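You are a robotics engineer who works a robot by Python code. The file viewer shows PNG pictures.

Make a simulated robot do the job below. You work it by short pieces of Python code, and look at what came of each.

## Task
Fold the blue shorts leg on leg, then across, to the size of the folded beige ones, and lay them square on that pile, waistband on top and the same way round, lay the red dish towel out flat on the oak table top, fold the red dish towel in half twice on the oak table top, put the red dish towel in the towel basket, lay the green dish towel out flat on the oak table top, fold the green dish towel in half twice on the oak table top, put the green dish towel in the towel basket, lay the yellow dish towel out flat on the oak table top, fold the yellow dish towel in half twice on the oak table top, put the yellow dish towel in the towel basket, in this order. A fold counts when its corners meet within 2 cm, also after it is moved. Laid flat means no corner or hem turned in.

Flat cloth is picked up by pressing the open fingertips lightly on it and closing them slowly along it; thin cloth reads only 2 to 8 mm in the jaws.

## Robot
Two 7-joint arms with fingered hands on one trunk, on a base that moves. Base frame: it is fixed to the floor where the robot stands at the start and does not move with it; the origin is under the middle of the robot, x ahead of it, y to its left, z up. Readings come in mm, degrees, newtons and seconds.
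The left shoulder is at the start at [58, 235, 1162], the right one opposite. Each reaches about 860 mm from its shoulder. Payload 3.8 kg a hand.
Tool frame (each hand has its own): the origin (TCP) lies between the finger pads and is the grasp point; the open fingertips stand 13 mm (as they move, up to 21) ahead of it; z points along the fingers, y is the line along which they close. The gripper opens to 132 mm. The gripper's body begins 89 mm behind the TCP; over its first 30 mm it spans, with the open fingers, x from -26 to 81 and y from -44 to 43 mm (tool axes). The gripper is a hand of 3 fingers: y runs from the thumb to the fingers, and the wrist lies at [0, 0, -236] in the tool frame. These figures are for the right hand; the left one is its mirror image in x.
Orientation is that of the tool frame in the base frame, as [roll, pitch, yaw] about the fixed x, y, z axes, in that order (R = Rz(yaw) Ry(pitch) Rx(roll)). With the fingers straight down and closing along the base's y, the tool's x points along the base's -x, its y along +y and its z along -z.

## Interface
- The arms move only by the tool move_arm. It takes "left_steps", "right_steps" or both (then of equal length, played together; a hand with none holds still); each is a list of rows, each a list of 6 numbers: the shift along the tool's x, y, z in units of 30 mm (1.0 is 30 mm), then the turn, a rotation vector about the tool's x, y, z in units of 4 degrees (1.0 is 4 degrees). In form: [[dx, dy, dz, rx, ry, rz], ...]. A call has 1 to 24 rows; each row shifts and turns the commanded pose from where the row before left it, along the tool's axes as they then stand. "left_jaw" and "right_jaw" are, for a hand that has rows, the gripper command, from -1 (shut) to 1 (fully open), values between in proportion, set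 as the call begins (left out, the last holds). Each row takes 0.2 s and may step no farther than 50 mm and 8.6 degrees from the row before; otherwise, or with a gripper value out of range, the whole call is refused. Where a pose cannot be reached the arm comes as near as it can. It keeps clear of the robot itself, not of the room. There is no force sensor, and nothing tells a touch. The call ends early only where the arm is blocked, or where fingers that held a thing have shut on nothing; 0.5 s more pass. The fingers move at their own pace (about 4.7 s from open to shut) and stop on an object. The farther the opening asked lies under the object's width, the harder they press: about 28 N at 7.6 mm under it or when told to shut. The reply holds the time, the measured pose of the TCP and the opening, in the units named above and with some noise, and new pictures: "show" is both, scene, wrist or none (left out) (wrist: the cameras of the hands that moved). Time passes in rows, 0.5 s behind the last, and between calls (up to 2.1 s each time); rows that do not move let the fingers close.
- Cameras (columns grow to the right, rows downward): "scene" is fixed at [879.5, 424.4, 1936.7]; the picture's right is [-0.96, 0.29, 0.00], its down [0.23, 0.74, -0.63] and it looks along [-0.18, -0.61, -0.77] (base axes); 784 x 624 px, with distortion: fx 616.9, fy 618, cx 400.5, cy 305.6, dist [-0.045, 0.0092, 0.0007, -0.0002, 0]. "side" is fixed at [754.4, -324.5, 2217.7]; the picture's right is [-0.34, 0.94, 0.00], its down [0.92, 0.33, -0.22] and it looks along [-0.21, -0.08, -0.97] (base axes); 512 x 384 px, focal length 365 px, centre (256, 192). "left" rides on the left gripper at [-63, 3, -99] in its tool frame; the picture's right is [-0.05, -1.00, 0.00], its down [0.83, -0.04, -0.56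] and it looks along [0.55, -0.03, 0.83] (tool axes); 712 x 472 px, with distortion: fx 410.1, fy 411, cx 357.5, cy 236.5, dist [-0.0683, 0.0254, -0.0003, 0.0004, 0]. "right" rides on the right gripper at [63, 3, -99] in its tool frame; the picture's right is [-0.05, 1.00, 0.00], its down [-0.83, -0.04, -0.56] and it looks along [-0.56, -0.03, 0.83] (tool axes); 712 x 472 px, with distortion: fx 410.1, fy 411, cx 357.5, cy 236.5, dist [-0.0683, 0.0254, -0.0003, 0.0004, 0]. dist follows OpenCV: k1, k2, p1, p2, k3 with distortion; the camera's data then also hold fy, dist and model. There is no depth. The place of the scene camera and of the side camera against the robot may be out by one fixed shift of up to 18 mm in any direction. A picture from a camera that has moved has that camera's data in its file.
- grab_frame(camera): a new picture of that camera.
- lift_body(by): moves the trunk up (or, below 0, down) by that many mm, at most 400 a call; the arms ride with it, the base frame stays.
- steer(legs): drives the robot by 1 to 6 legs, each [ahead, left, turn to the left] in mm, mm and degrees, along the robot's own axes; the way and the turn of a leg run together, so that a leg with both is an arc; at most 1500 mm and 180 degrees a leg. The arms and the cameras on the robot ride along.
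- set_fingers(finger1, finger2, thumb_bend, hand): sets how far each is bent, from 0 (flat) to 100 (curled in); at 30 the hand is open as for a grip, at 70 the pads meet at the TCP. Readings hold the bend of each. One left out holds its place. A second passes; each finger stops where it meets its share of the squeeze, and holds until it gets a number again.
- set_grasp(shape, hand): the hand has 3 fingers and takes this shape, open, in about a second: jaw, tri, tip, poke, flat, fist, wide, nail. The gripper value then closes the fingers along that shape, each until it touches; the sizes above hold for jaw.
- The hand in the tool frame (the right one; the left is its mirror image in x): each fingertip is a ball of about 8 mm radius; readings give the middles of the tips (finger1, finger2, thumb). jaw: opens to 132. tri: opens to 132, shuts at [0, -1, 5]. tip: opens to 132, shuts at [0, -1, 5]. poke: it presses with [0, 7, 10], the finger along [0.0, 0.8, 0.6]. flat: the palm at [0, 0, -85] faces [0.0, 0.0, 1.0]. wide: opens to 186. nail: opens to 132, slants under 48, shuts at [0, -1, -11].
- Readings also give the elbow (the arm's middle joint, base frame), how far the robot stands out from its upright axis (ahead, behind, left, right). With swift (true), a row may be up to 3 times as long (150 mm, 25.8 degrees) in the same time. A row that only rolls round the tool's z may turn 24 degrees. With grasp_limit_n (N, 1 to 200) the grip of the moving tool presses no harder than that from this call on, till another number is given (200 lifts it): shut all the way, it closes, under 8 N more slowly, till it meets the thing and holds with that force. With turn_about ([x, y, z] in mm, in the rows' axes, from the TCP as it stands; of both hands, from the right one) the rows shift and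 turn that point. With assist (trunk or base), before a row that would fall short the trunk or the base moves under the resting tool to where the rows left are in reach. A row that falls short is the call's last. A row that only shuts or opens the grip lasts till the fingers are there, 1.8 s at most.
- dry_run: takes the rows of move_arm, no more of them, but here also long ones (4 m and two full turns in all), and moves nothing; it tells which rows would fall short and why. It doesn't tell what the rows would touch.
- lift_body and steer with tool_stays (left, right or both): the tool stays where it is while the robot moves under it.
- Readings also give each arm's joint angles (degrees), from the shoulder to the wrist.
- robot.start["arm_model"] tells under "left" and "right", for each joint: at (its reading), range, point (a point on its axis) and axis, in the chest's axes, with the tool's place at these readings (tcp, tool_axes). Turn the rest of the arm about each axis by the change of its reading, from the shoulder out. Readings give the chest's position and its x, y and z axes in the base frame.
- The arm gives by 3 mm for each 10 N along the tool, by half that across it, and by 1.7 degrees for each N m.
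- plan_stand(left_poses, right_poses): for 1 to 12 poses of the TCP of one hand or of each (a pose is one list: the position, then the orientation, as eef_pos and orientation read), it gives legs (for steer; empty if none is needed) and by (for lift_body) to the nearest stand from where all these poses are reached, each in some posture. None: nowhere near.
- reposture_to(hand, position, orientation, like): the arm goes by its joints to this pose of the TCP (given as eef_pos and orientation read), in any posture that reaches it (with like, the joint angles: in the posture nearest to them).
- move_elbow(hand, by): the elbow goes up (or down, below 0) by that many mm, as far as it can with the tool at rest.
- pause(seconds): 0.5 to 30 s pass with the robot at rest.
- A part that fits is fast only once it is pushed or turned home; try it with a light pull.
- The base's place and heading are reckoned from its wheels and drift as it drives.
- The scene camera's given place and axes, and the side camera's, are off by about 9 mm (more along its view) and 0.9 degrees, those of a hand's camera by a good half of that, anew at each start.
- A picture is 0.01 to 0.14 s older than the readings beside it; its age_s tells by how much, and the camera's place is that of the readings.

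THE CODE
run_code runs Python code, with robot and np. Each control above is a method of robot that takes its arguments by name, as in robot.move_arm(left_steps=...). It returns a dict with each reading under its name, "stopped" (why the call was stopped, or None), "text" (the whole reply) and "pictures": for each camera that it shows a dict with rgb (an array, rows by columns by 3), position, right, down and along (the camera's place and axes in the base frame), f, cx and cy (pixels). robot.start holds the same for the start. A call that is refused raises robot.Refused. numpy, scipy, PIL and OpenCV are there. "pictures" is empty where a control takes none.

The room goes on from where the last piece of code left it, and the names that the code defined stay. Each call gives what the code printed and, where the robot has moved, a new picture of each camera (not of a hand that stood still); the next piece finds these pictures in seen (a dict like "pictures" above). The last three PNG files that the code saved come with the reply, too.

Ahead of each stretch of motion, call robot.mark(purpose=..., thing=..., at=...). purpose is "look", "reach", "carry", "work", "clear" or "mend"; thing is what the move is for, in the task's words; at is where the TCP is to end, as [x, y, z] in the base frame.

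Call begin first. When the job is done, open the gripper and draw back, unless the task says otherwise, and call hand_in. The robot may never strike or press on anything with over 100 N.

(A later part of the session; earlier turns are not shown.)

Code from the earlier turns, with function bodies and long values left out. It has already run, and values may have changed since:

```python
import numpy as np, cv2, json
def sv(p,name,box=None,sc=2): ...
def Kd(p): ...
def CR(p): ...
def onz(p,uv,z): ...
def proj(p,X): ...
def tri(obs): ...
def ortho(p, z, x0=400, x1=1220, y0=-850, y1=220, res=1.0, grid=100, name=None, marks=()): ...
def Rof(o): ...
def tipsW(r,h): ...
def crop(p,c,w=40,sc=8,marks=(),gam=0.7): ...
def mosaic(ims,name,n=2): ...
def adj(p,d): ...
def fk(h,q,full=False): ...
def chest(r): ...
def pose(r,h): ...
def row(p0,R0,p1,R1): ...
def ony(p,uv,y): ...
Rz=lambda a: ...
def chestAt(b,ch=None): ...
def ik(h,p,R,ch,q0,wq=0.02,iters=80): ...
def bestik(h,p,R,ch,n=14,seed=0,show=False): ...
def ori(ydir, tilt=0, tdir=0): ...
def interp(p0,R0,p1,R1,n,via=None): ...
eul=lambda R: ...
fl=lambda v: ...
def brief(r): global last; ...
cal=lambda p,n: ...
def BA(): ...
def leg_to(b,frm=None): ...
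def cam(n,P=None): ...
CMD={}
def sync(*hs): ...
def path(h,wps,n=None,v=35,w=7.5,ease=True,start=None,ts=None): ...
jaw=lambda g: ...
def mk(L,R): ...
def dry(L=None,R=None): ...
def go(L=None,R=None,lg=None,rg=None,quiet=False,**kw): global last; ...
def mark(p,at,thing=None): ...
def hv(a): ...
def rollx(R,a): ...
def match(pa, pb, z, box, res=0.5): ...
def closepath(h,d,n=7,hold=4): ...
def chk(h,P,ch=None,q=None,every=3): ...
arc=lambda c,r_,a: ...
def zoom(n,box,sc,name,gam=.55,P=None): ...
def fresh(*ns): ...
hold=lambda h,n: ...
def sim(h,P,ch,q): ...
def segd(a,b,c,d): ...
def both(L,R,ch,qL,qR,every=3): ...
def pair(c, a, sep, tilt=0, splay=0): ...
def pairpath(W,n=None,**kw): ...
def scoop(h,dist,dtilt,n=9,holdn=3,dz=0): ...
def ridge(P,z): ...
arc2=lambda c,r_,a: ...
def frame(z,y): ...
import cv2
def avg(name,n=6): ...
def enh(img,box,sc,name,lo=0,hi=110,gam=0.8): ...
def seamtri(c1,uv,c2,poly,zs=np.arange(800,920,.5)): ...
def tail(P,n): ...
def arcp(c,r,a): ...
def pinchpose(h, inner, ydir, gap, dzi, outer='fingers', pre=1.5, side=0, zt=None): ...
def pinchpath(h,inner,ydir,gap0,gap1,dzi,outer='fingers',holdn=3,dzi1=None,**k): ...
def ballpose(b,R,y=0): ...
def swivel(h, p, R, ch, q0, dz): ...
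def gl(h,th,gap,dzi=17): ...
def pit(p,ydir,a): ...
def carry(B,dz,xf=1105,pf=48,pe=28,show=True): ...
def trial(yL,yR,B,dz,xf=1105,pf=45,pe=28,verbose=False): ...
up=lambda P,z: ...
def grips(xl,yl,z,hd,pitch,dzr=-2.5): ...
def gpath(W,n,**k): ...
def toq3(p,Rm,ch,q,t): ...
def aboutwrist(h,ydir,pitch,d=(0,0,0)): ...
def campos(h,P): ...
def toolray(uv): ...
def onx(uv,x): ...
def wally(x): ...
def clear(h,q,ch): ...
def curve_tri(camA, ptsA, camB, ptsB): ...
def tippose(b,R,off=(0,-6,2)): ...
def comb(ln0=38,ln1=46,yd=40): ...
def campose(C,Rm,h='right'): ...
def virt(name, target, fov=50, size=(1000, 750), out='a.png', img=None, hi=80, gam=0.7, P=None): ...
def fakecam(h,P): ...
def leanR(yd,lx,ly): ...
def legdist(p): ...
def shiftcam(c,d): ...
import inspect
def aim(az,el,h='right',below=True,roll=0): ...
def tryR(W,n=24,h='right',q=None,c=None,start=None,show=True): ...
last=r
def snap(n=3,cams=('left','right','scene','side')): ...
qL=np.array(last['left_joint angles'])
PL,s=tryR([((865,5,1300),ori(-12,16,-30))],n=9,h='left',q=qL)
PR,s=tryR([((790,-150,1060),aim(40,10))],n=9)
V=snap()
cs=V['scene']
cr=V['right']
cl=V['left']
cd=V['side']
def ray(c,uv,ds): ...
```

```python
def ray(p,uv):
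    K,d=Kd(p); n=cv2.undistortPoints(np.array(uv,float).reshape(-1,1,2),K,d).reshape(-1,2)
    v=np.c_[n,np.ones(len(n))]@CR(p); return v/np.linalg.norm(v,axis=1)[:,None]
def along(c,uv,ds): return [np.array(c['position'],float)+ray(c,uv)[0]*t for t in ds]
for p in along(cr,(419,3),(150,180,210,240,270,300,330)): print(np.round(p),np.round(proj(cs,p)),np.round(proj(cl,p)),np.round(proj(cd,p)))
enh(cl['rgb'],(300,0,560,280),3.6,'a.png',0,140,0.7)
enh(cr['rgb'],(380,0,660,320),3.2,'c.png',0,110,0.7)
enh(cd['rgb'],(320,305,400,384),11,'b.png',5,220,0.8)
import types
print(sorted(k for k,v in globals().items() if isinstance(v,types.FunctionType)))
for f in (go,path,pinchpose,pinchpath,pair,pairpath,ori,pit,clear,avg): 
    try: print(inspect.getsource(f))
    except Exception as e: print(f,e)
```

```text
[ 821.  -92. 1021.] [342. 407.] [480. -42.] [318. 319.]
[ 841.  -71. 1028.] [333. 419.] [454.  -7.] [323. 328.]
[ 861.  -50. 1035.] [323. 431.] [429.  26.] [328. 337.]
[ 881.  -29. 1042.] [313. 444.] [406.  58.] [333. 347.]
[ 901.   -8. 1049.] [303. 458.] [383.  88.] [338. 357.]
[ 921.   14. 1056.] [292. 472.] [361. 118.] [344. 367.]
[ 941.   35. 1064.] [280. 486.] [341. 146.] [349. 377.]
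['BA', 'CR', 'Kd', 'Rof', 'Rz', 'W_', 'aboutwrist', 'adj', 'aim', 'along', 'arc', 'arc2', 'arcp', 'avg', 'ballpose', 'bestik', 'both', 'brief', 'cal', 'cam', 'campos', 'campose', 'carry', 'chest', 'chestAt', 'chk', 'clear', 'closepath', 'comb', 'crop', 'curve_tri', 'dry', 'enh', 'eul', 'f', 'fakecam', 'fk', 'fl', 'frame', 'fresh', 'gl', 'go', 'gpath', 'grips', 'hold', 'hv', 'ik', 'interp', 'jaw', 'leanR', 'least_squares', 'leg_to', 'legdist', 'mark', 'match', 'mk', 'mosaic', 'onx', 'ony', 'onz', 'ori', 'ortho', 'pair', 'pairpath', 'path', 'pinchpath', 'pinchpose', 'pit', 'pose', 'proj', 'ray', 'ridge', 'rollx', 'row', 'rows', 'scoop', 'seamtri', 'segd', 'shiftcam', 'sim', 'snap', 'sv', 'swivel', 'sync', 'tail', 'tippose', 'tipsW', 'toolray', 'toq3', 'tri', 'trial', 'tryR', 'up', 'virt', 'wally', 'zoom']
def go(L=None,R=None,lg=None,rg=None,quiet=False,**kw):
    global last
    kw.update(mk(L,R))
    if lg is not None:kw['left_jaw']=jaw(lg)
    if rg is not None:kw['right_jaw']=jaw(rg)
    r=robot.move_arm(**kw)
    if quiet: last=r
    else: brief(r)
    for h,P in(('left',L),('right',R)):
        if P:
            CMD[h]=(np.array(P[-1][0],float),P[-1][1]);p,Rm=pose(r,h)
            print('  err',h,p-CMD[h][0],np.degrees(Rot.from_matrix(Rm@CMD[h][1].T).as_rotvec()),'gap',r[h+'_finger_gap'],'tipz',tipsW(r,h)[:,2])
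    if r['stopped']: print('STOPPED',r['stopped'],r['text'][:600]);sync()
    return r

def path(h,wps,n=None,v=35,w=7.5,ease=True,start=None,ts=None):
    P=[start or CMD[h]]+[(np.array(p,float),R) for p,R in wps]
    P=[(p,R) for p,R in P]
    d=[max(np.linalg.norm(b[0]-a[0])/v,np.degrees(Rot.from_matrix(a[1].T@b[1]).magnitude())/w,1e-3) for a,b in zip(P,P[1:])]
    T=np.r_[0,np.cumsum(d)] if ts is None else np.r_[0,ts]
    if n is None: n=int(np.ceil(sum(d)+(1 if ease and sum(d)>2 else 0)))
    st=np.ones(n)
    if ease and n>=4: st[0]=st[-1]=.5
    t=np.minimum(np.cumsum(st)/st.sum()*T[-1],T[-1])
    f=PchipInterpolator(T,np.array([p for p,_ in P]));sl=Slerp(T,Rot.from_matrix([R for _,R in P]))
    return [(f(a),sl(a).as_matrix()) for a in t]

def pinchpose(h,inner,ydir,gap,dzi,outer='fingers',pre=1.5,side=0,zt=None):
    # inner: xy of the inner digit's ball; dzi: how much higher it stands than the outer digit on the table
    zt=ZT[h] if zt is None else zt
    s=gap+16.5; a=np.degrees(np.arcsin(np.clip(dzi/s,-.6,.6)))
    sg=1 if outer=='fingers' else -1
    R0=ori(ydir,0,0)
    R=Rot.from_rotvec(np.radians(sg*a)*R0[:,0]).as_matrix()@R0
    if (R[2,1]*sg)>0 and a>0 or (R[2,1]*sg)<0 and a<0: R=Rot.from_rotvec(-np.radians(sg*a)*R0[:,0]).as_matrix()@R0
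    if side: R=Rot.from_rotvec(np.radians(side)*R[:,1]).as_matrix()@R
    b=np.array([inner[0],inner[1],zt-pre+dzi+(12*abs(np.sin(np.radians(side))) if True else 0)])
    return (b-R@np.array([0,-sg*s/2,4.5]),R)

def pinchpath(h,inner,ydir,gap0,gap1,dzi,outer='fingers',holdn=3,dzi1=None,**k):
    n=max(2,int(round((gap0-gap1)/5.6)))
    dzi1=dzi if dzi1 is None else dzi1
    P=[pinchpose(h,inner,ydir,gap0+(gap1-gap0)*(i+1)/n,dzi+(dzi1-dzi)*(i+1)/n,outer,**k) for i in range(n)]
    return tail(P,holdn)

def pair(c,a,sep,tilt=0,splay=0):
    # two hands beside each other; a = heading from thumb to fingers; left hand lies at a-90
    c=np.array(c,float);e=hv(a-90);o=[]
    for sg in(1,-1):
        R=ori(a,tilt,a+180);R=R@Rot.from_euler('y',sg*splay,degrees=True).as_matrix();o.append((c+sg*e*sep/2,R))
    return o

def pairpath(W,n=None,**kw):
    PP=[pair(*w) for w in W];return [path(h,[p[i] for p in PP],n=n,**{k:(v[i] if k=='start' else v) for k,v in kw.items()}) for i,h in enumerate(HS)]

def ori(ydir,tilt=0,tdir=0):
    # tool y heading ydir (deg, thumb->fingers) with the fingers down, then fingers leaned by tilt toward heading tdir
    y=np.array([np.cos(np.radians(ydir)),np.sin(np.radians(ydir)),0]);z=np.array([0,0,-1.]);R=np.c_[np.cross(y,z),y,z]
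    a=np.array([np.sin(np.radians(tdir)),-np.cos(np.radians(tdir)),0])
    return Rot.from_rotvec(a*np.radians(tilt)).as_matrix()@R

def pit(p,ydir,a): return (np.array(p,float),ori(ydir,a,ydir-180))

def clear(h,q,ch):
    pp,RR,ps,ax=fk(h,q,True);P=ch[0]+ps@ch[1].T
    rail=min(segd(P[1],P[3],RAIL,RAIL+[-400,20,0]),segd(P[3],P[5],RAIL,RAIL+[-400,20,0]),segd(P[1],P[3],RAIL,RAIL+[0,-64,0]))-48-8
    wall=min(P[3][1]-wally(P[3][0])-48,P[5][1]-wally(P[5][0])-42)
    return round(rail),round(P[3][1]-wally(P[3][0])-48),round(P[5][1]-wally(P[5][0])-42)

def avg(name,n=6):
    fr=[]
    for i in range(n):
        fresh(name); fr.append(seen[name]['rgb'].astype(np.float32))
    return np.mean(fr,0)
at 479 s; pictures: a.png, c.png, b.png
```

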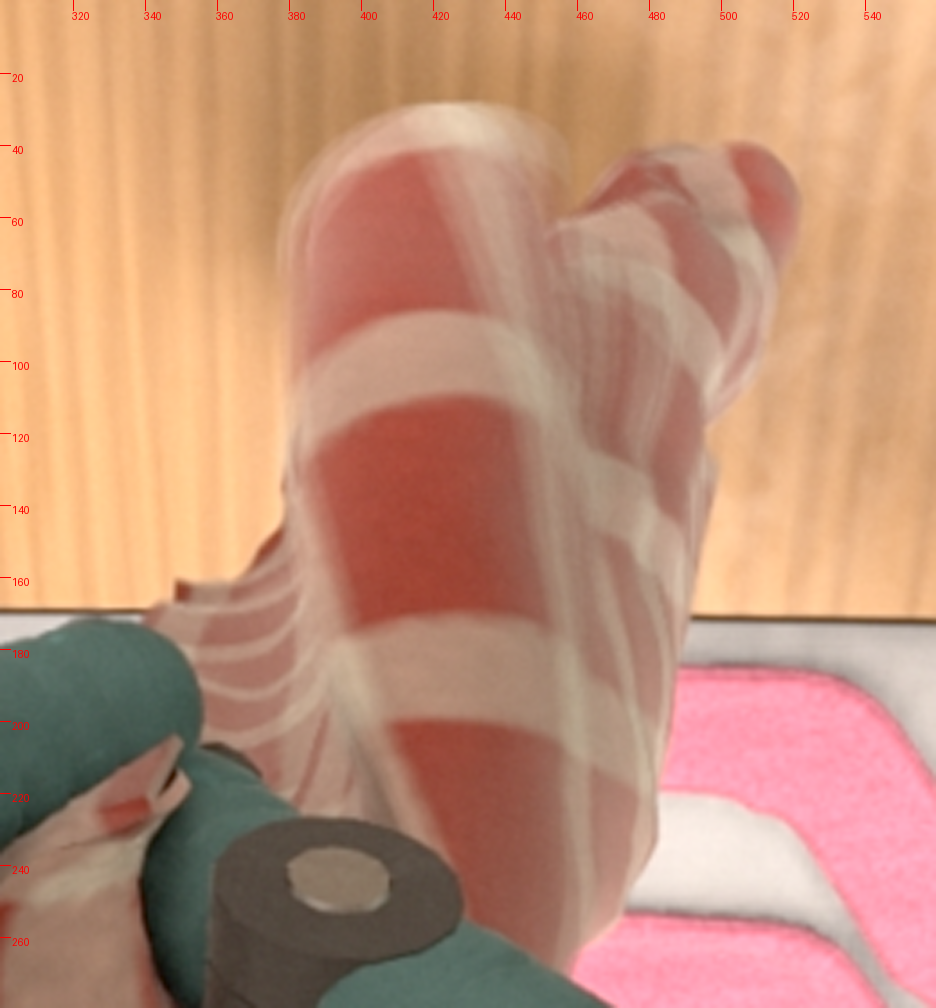

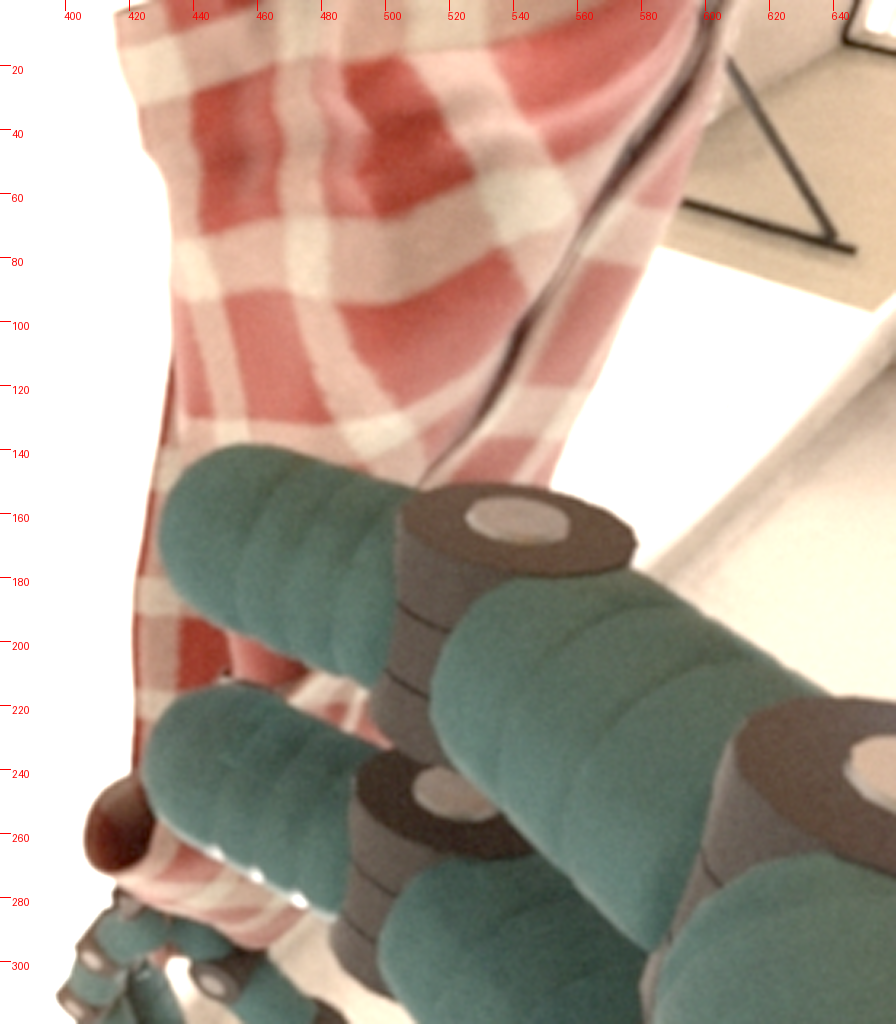

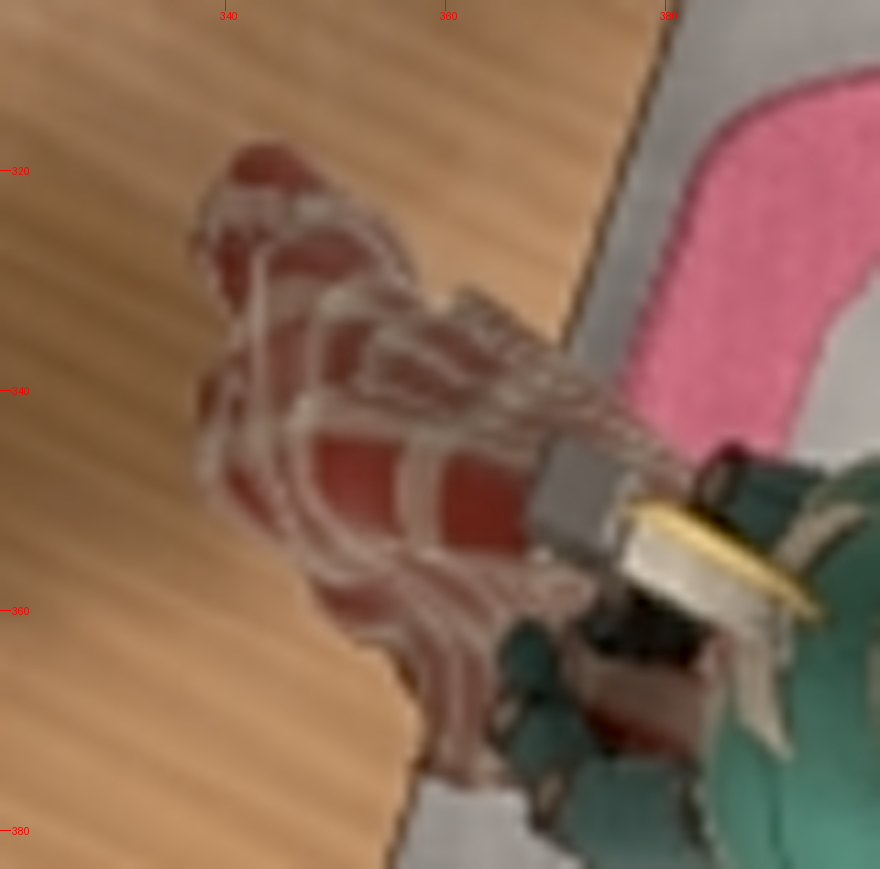

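```python
V=snap(); cs=V['scene']; cr=V['right']; cl=V['left']; cd=V['side']
print('A',tri([(cs,(294,495.5)),(cl,(349,161))]))
print('C',tri([(cs,(366,514.5)),(cl,(498,126))]),tri([(cs,(366,514.5)),(cd,(362,331))]))
enh(cs['rgb'],(280,420,390,530),9,'a.png',5,170,0.75)
enh(cl['rgb'],(330,10,540,220),4.6,'b.png',0,120,0.7)
enh(cr['rgb'],(380,0,660,160),3.8,'c.png',0,110,0.7)
```

```text
A (array([ 930. ,   50.8, 1063.2]), [6.418544614505583, 6.418544614505787])
C (array([814.3,  58.3, 924.1]), [8.970852731952126, 8.970852731952252]) (array([818.4,  68.1, 948.7]), [6.377785016363531, 6.377785016363721])
at 479 s; pictures: a.png, b.png, c.png
```

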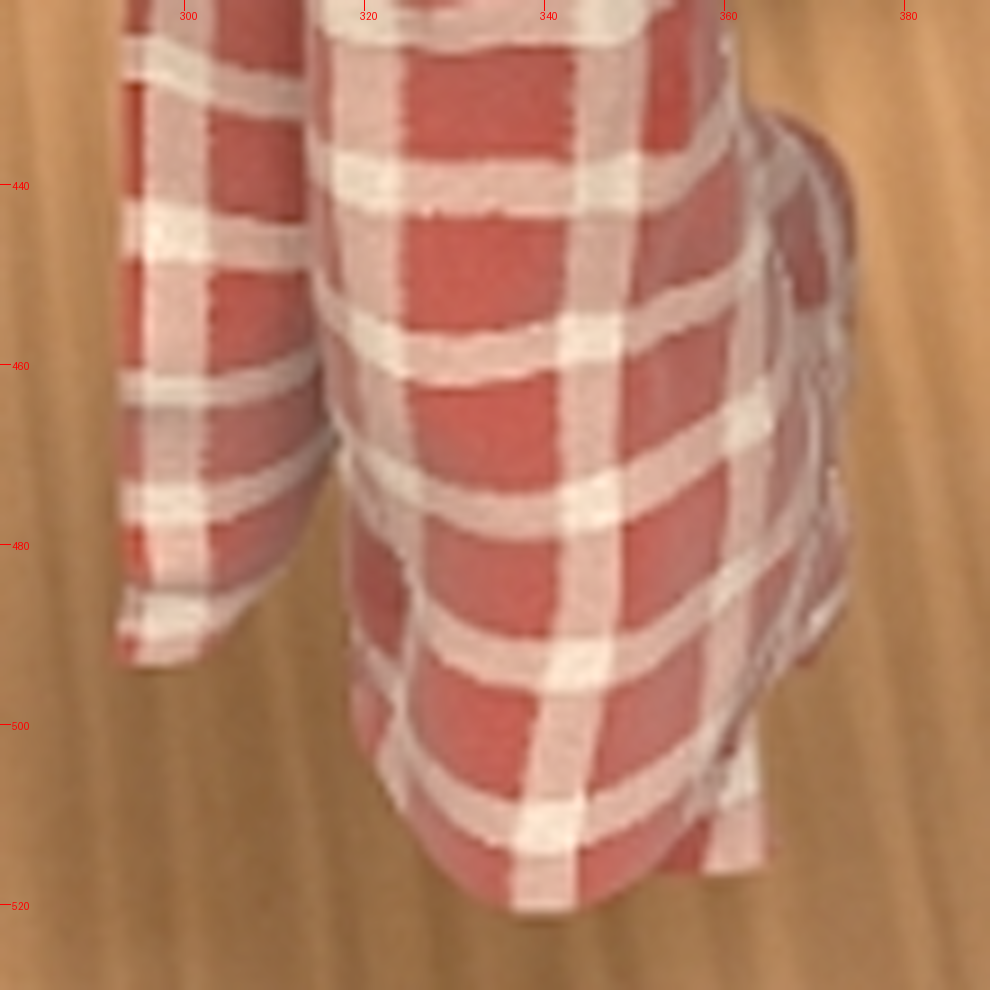

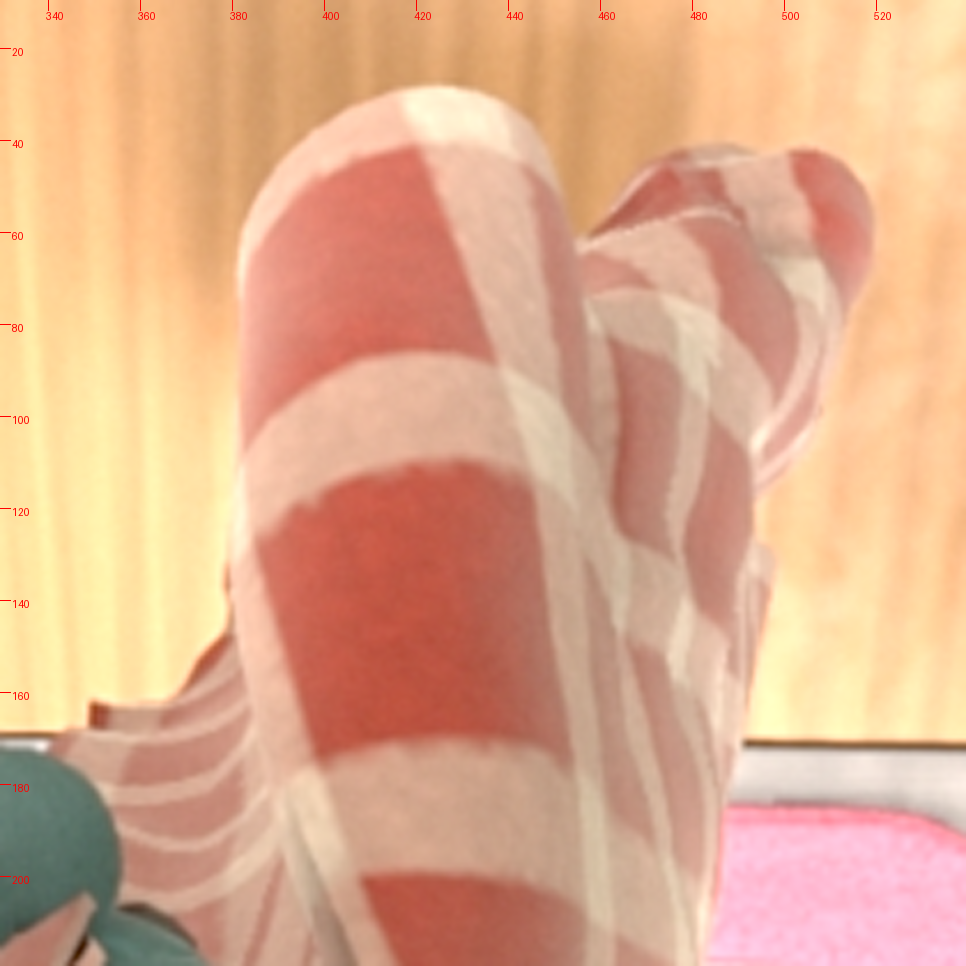

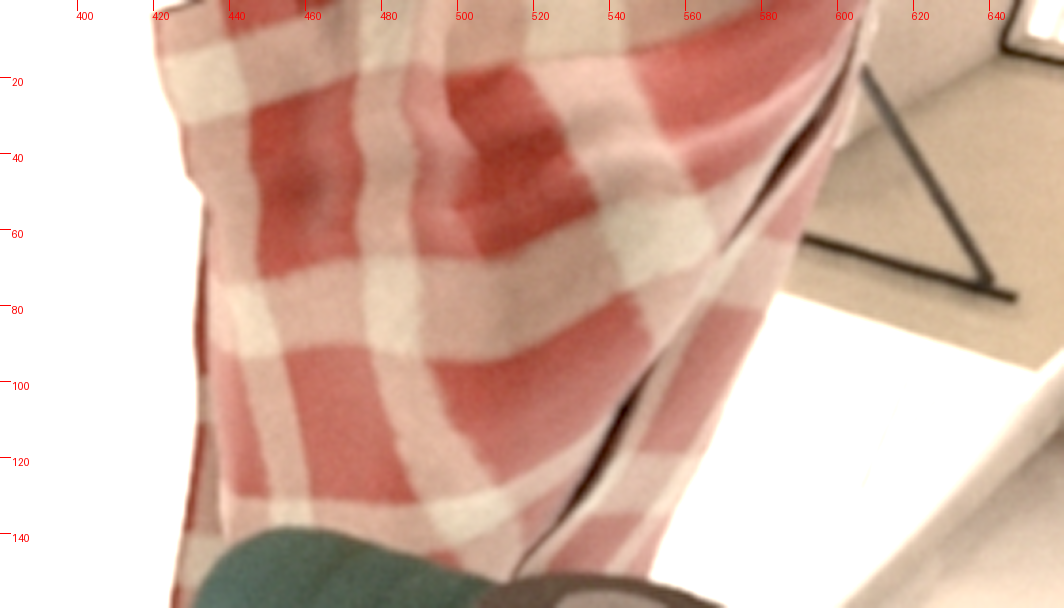

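```python
ch=chest(last); qL=np.array(last['left_joint angles']); qR=np.array(last['right_joint angles'])
for uv in ((315,377),(345,397),(347,421),(345,439),(344,457),(344,475),(343,493),(340,510),(339,521)): print(uv,np.round(ony(cs,uv,55)),end='; ')
print()
pL,RL=CMD['left']
for tgt in ((850,-10,1315),(850,10,1330),(830,0,1340)):
    print(tgt); PL,s=tryR([(tgt,Rz(55)@RL)],n=10,h='left',q=qL)
Cn=np.array((850,0,1325))+Rz(55)@(np.array((816,62,935))-pL); print(Cn)
for el in (5,15):
    Rg=aim(38,el); PR,s=tryR([((735,-150,1010),aim(40,8)),(Cn-110*Rg[:,2],Rg),(Cn+10*Rg[:,2],Rg)],n=14)
    print(np.round(s[9][3]),np.round(s[9][2]))
```

```text
(315, 377) [ 864.   55. 1355.]; (345, 397) [ 834.   55. 1299.]; (347, 421) [ 835.   55. 1242.]; (345, 439) [ 841.   55. 1196.]; (344, 457) [ 845.   55. 1146.]; (344, 475) [ 849.   55. 1090.]; (343, 493) [ 854.   55. 1028.]; (340, 510) [863.  55. 966.]; (339, 521) [868.  55. 921.]; 
(850, -10, 1315)
  err 0.2 clear None q [ 146.   33.  -86.   36.  -76.  112. -103.] qmin [ 139.   33.  -86.   36.  -76.  107. -150.] qmax [ 146.   43.  -74.   46.  -75.  112. -103.] el [ 585.  110. 1383.]
(850, 10, 1330)
  err 0.2 clear None q [ 148.   33.  -88.   33.  -75.  113. -107.] qmin [ 139.   33.  -88.   33.  -76.  107. -150.] qmax [ 148.   43.  -74.   45.  -75.  113. -107.] el [ 581.  112. 1388.]
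(830, 0, 1340)
  err 0.2 clear None q [ 150.   35.  -89.   38.  -72.  114. -103.] qmin [ 139.   35.  -89.   38.  -75.  107. -150.] qmax [ 150.   43.  -74.   47.  -72.  114. -103.] el [ 571.  118. 1399.]
[775.2  -7.4 960. ]
  err 0.2 clear [191 147 440] q [ 50.  29. -60. 115. -42. -43. -11.] qmin [ 34.  29. -64. 115. -53. -46. -13.] qmax [ 50.  59. -48. 138. -38. -33.   4.] el [ 529. -435.  904.]
[ 514. -195.  930.] [ 468. -487.  889.]
  err 0.2 clear [191 147 440] q [ 41.  23. -54. 108. -68. -31.   3.] qmin [ 25.  23. -58. 108. -83. -35.   3.] qmax [ 46.  59. -48. 137. -38. -31.  11.] el [ 485. -415.  868.]
[ 521. -191.  871.] [ 412. -469.  857.]
at 479 s; pictures: none, as the robot has not moved
```

```python
PL,s=tryR([((865,0,1365),ori(43,25,25))],n=12,h='left',q=qL)
Cn=np.array((865,0,1365))+Rz(55)@(np.array((816,62,935))-pL); print(Cn)
Rg=aim(38,6); pv=Cn-105*Rg[:,2]; print(pv)
PR,s=tryR([((735,-160,1025),aim(40,8)),(pv,Rg)],n=12)
both(PL,PR,ch,qL,qR,4); dry(PL,PR)
```

```text
err 0.2 clear None q [ 151.   26.  -88.   21.  -84.  111. -114.] qmin [ 139.   26.  -88.   21.  -84.  106. -151.] qmax [ 151.   43.  -74.   45.  -75.  111. -113.] el [ 569.   68. 1392.]
[ 790.2   -7.4 1000. ]
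[707.9 -71.7 989. ]
  err 0.1 clear [185 136 430] q [ 42.  42. -62. 136. -44. -49. -13.] qmin [ 37.  42. -62. 133. -45. -49. -13.] qmax [ 46.  61. -47. 140. -38. -33.   4.] el [ 487. -510.  916.]
0 L 0 [ 865.    5. 1303.] [ 139.   43.  -74.   45.  -75.  107. -151.] R 0 [ 782. -153. 1056.] [ 46.  60. -47. 133. -38. -33.   4.] elR [ 493. -580.  999.] d 471
4 L 0 [ 865.    3. 1327.] [ 143.   40.  -78.   44.  -79.  107. -132.] R 0 [ 734. -160. 1024.] [ 37.  61. -48. 139. -44. -35.   3.] elR [ 456. -592.  985.] d 494
8 L 0 [ 865.    1. 1350.] [ 148.   34.  -83.   36.  -82.  109. -117.] R 0 [ 713. -122. 1001.] [ 38.  53. -56. 140. -45. -42.  -6.] elR [ 465. -560.  948.] d 478
11 L 0 [ 865.    0. 1365.] [ 151.   26.  -88.   21.  -84.  111. -114.] R 0 [708. -72. 989.] [ 42.  42. -62. 136. -44. -49. -13.] elR [ 487. -510.  916.] d 449
every row is in reach
at 479 s; pictures: scene, side
```

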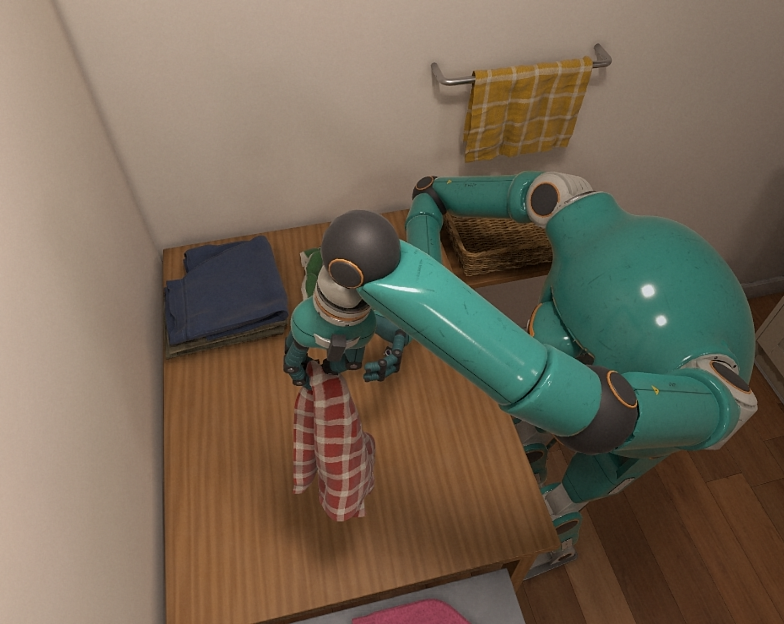

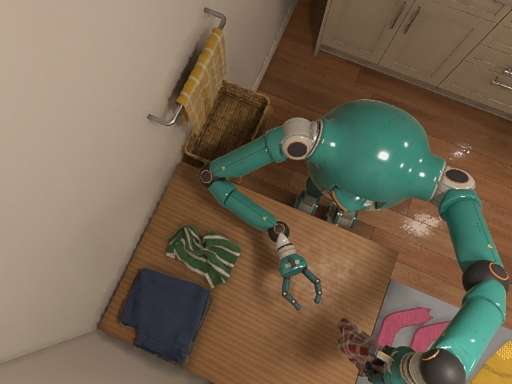

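```python
mark('reach',tuple(np.round(pv)))
r=go(PL,PR)
V=snap(2); V=snap(3); cs=V['scene']; cr=V['right']; cl=V['left']; cd=V['side']
enh(cs['rgb'],(260,340,430,540),5,'a.png',5,170,0.75)
enh(cr['rgb'],(150,0,600,330),2.6,'b.png',0,110,0.7)
enh(cd['rgb'],(290,290,400,384),9,'c.png',5,220,0.8)
```

```text
t 482.5 stopped None base [284.9, -95.7, -0.1] chest [298.9, -97.4, 1147.7] trunk [-443.0, 39.0]
  left [865.3, 1.4, 1364.1] [155.9, 7.5, 131.4] gap 0.0 q [ 150.   27.  -85.   23.  -87.  112. -113.] el [ 571.   74. 1392.]
  right [708.0, -71.1, 988.6] [-2.9, 83.8, 35.3] gap 43.3 q [ 43.  42. -62. 136. -45. -49. -12.] el [ 489. -510.  917.]
  err left [ 0.3  1.4 -0.9] [ 0.1 -0.1  0. ] gap 0.0 tipz [1362.1 1358.8 1359.9]
  err right [ 0.1  0.6 -0.4] [-0.1 -0.3  0.2] gap 43.3 tipz [ 976.9 1000.6  989. ]
at 486 s; pictures: scene, right, left, side, a.png, b.png, c.png
```

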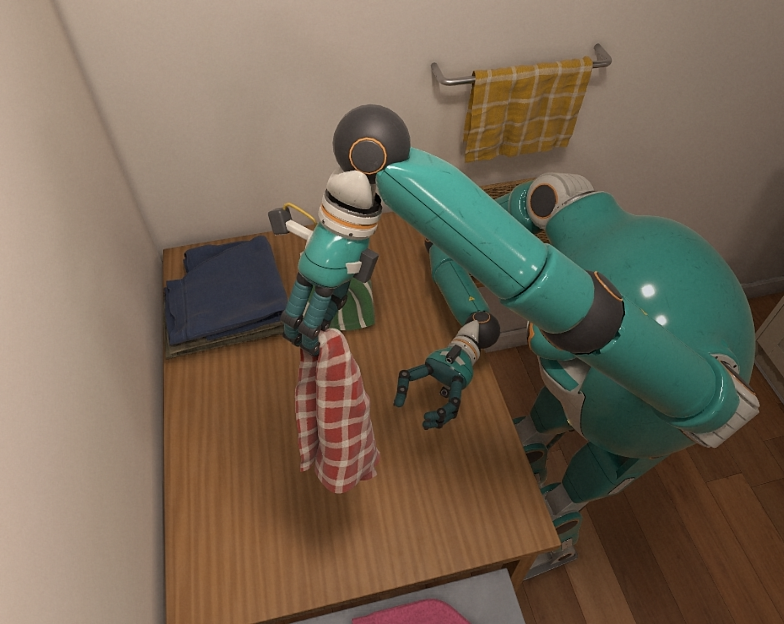

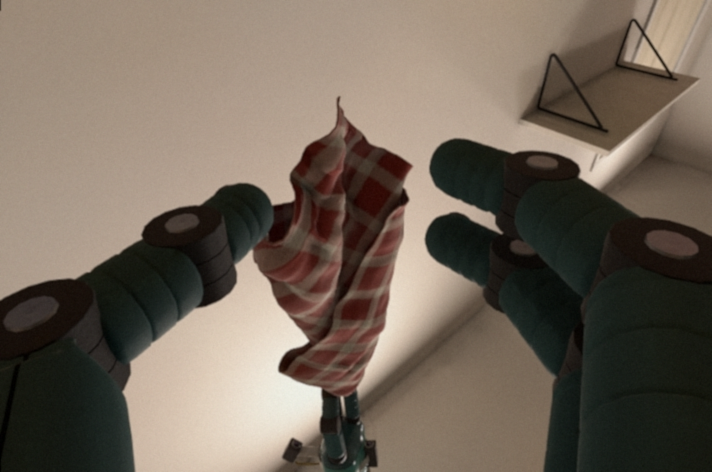

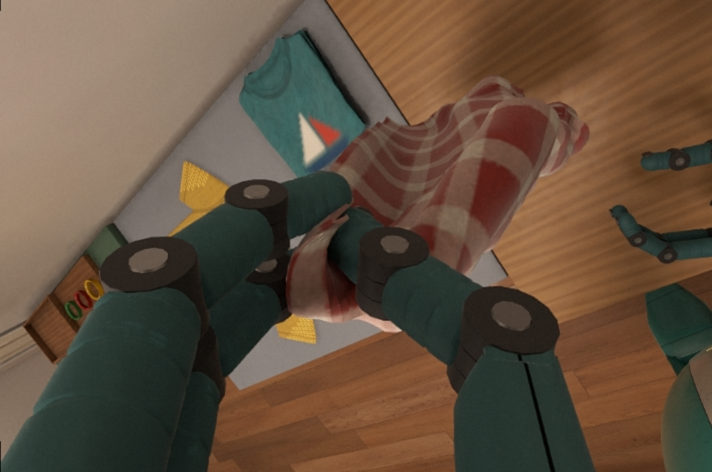

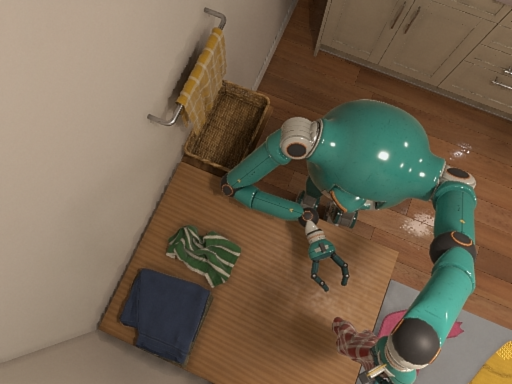

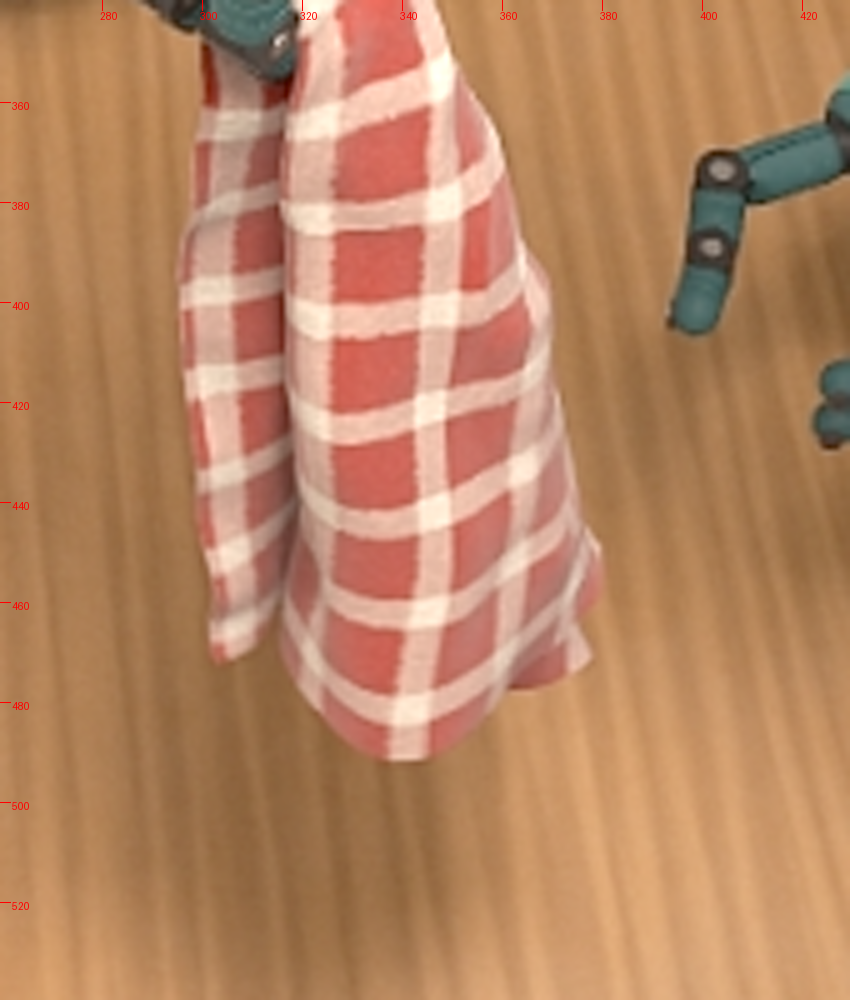

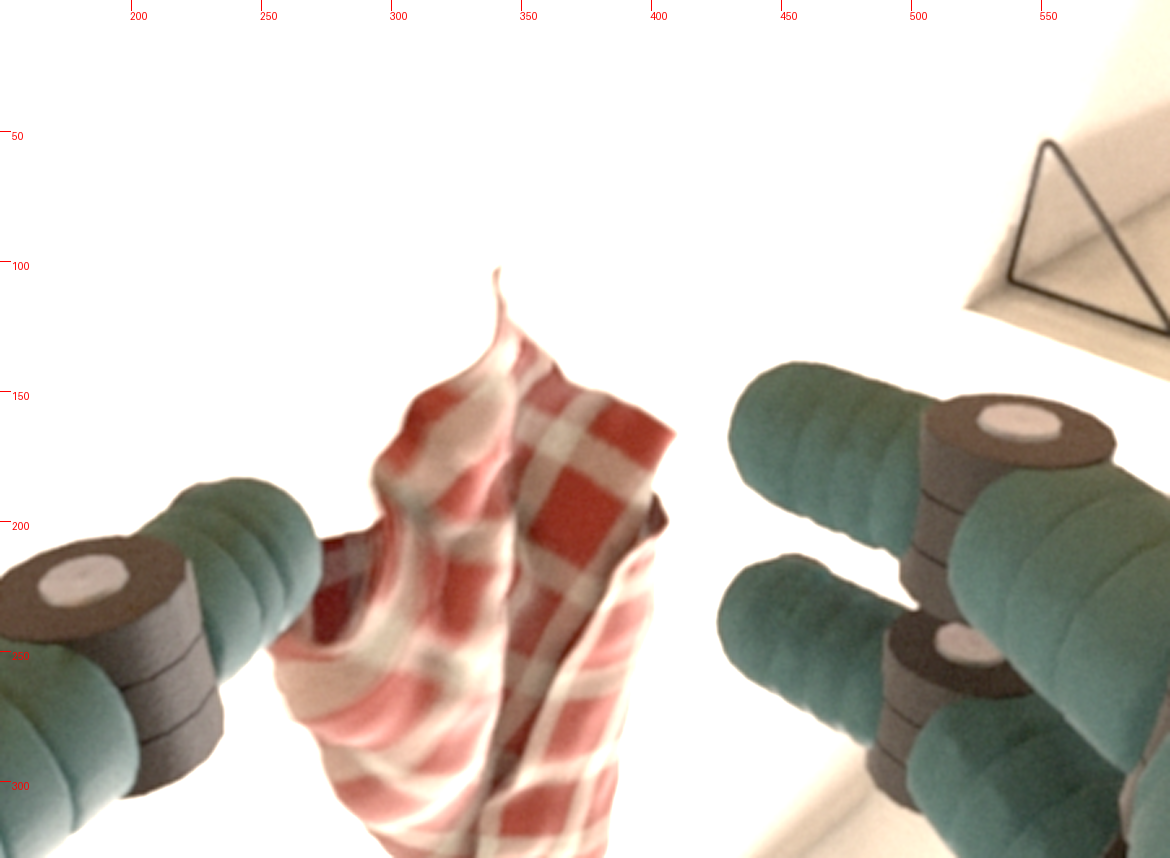

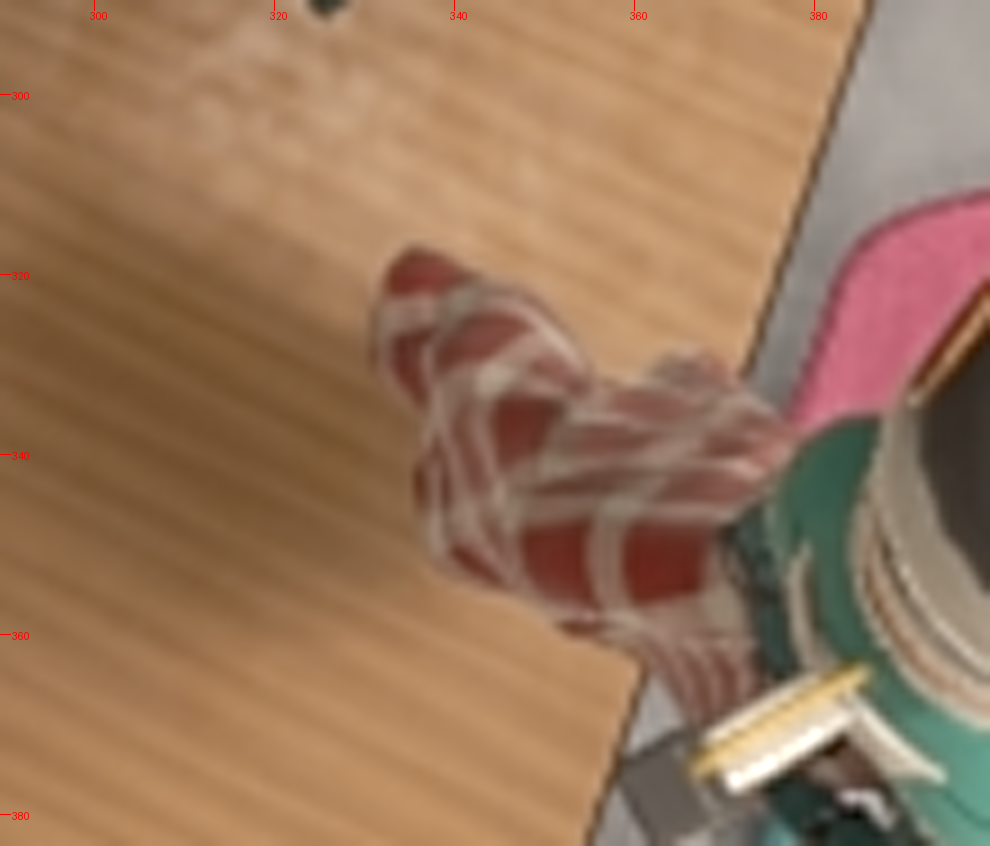

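```python
print('C',tri([(cs,(378,470.5)),(cr,(409,166))]))
print('Cw',tri([(cs,(372,465)),(cr,(397,185))]))
for p in along(cr,(340,102),(180,200,220,240,260,280,300,320)): print(np.round(p),np.round(proj(cs,p)),np.round(proj(cl,p)),np.round(proj(cd,p)))
for h in ('right','left'):
    T=tipsW(last,h); print(h,np.round(proj(cs,T),1).tolist(),np.round(proj(cd,T),1).tolist())
print('right tips in left cam',np.round(proj(cl,tipsW(last,'right')),1))
enh(cr['rgb'],(250,85,430,265),5.5,'b.png',0,170,0.8)
enh(cl['rgb'],(420,50,712,280),3.6,'a.png',0,150,0.75)
enh(cs['rgb'],(340,380,470,500),8,'c.png',5,170,0.75)
```

```text
C (array([ 798.2,   43.7, 1053.3]), [2.549893240269165, 2.5498932402692347])
Cw (array([ 805.8,   40.3, 1069.9]), [2.2800370427732015, 2.2800370427731615])
[773. -27. 985.] [381. 444.] [564. 160.] [340. 310.]
[788. -17. 993.] [374. 450.] [547. 155.] [342. 316.]
[ 803.   -6. 1000.] [366. 456.] [529. 151.] [344. 322.]
[ 819.    4. 1007.] [358. 463.] [511. 147.] [347. 328.]
[ 834.   15. 1015.] [350. 469.] [493. 142.] [349. 335.]
[ 849.   25. 1022.] [342. 476.] [475. 138.] [352. 342.]
[ 865.   36. 1029.] [333. 483.] [457. 133.] [354. 348.]
[ 880.   46. 1037.] [324. 490.] [438. 129.] [357. 355.]
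right [[423.0, 426.6], [424.2, 418.1], [394.7, 403.4]] [[341.8, 284.3], [342.9, 283.5], [324.6, 289.5]]
left [[291.4, 334.3], [308.7, 344.8], [304.2, 334.6]] [[375.9, 378.8], [385.2, 373.7], [378.6, 372.4]]
right tips in left cam [[617.9 207.6]
 [625.2 215.2]
 [650.1 156.2]]
at 486 s; pictures: b.png, a.png, c.png
```

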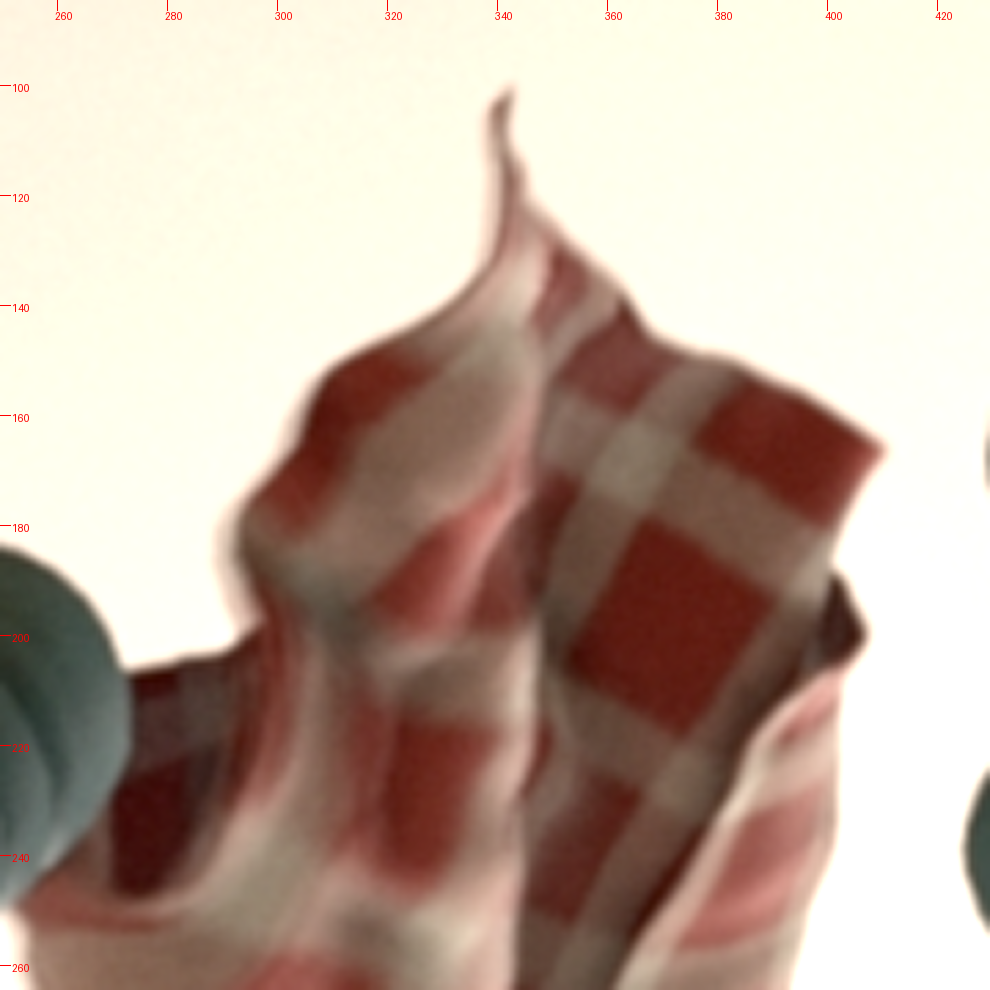

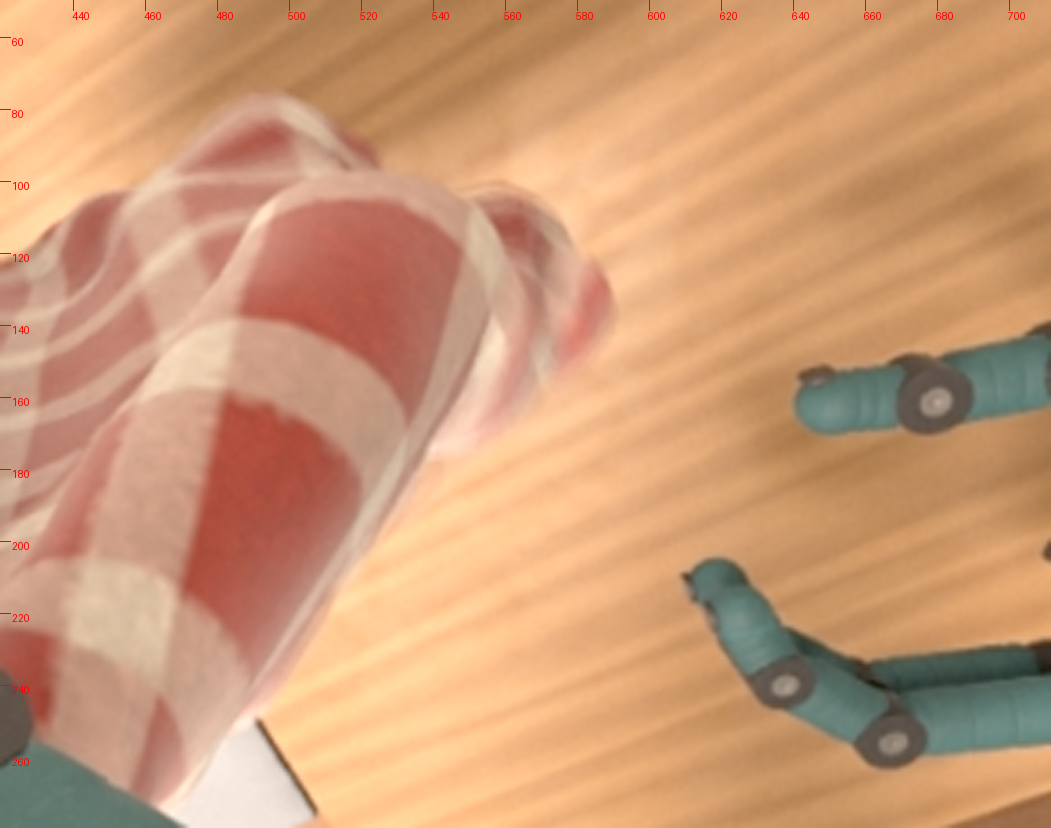

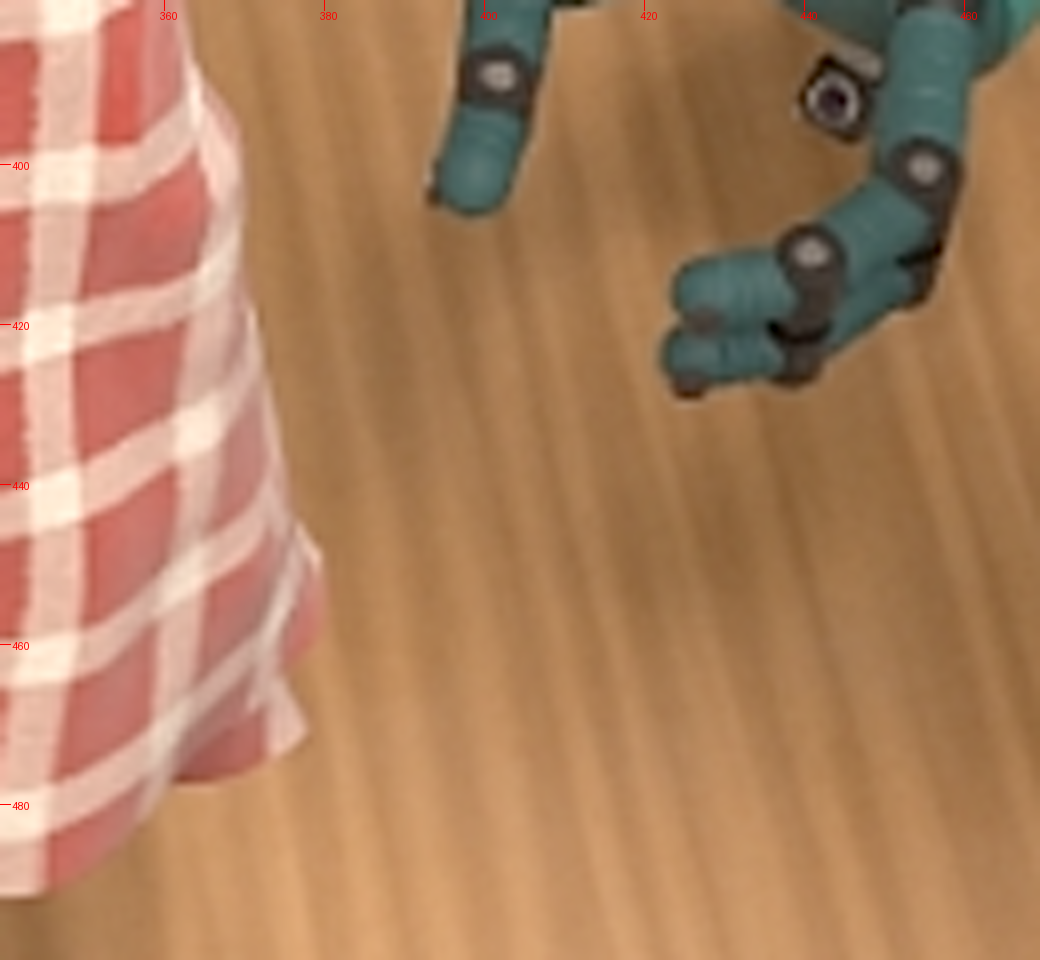

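```python
ch=chest(last); qL=np.array(last['left_joint angles']); qR=np.array(last['right_joint angles'])
PL,s=tryR([((870,0,1490),ori(43,58,15))],n=10,h='left',q=qL)
Dn=np.array([815,0,1128.]); Rg=aim(36,30); pv=Dn-100*Rg[:,2]; print(pv)
PR,s=tryR([(pv,Rg)],n=10)
tryR([(pv,Rg),(Dn+20*Rg[:,2],Rg)],n=14)
both(PL,PR,ch,qL,qR,4); ok=dry(PL,PR)
```

```text
err 0.2 clear None q [ 157.   39.  -82.   51. -103.   96.  -99.] qmin [ 150.   27.  -84.   24. -103.   96. -112.] qmax [157.  39. -82.  51. -88. 111. -99.] el [ 537.  137. 1431.]
[ 744.9  -50.9 1078. ]
  err 0.2 clear [276 223 524] q [ 44.  30. -54. 123. -75. -40.   8.] qmin [ 42.  30. -62. 123. -75. -48. -12.] qmax [ 44.  42. -54. 135. -46. -40.   8.] el [ 500. -451.  890.]
  err 0.2 clear [276 223 523] q [ 60.  21. -50. 107. -63. -38.   4.] qmin [ 42.  21. -61. 107. -74. -48. -11.] qmax [ 60.  42. -50. 136. -46. -38.   7.] el [ 575. -382.  932.]
0 L 0 [ 865.    0. 1372.] [ 150.   27.  -84.   24.  -88.  111. -112.] R 0 [710. -71. 994.] [ 43.  42. -62. 135. -46. -48. -12.] elR [ 489. -508.  916.] d 450
4 L 0 [ 868.    0. 1428.] [ 154.   34.  -82.   40.  -94.  104. -104.] R 0 [ 726.  -61. 1034.] [ 42.  37. -58. 130. -58. -44.  -4.] elR [ 490. -484.  901.] d 455
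8 L 0 [ 870.    0. 1483.] [ 157.   39.  -82.   50. -102.   97. -100.] R 0 [ 743.  -52. 1073.] [ 43.  31. -54. 124. -73. -40.   6.] elR [ 498. -455.  890.] d 451
9 L 0 [ 870.    0. 1490.] [ 157.   39.  -82.   51. -103.   96.  -99.] R 0 [ 745.  -51. 1078.] [ 44.  30. -54. 123. -75. -40.   8.] elR [ 500. -451.  890.] d 451
every row is in reach
at 487 s; pictures: scene, side
```

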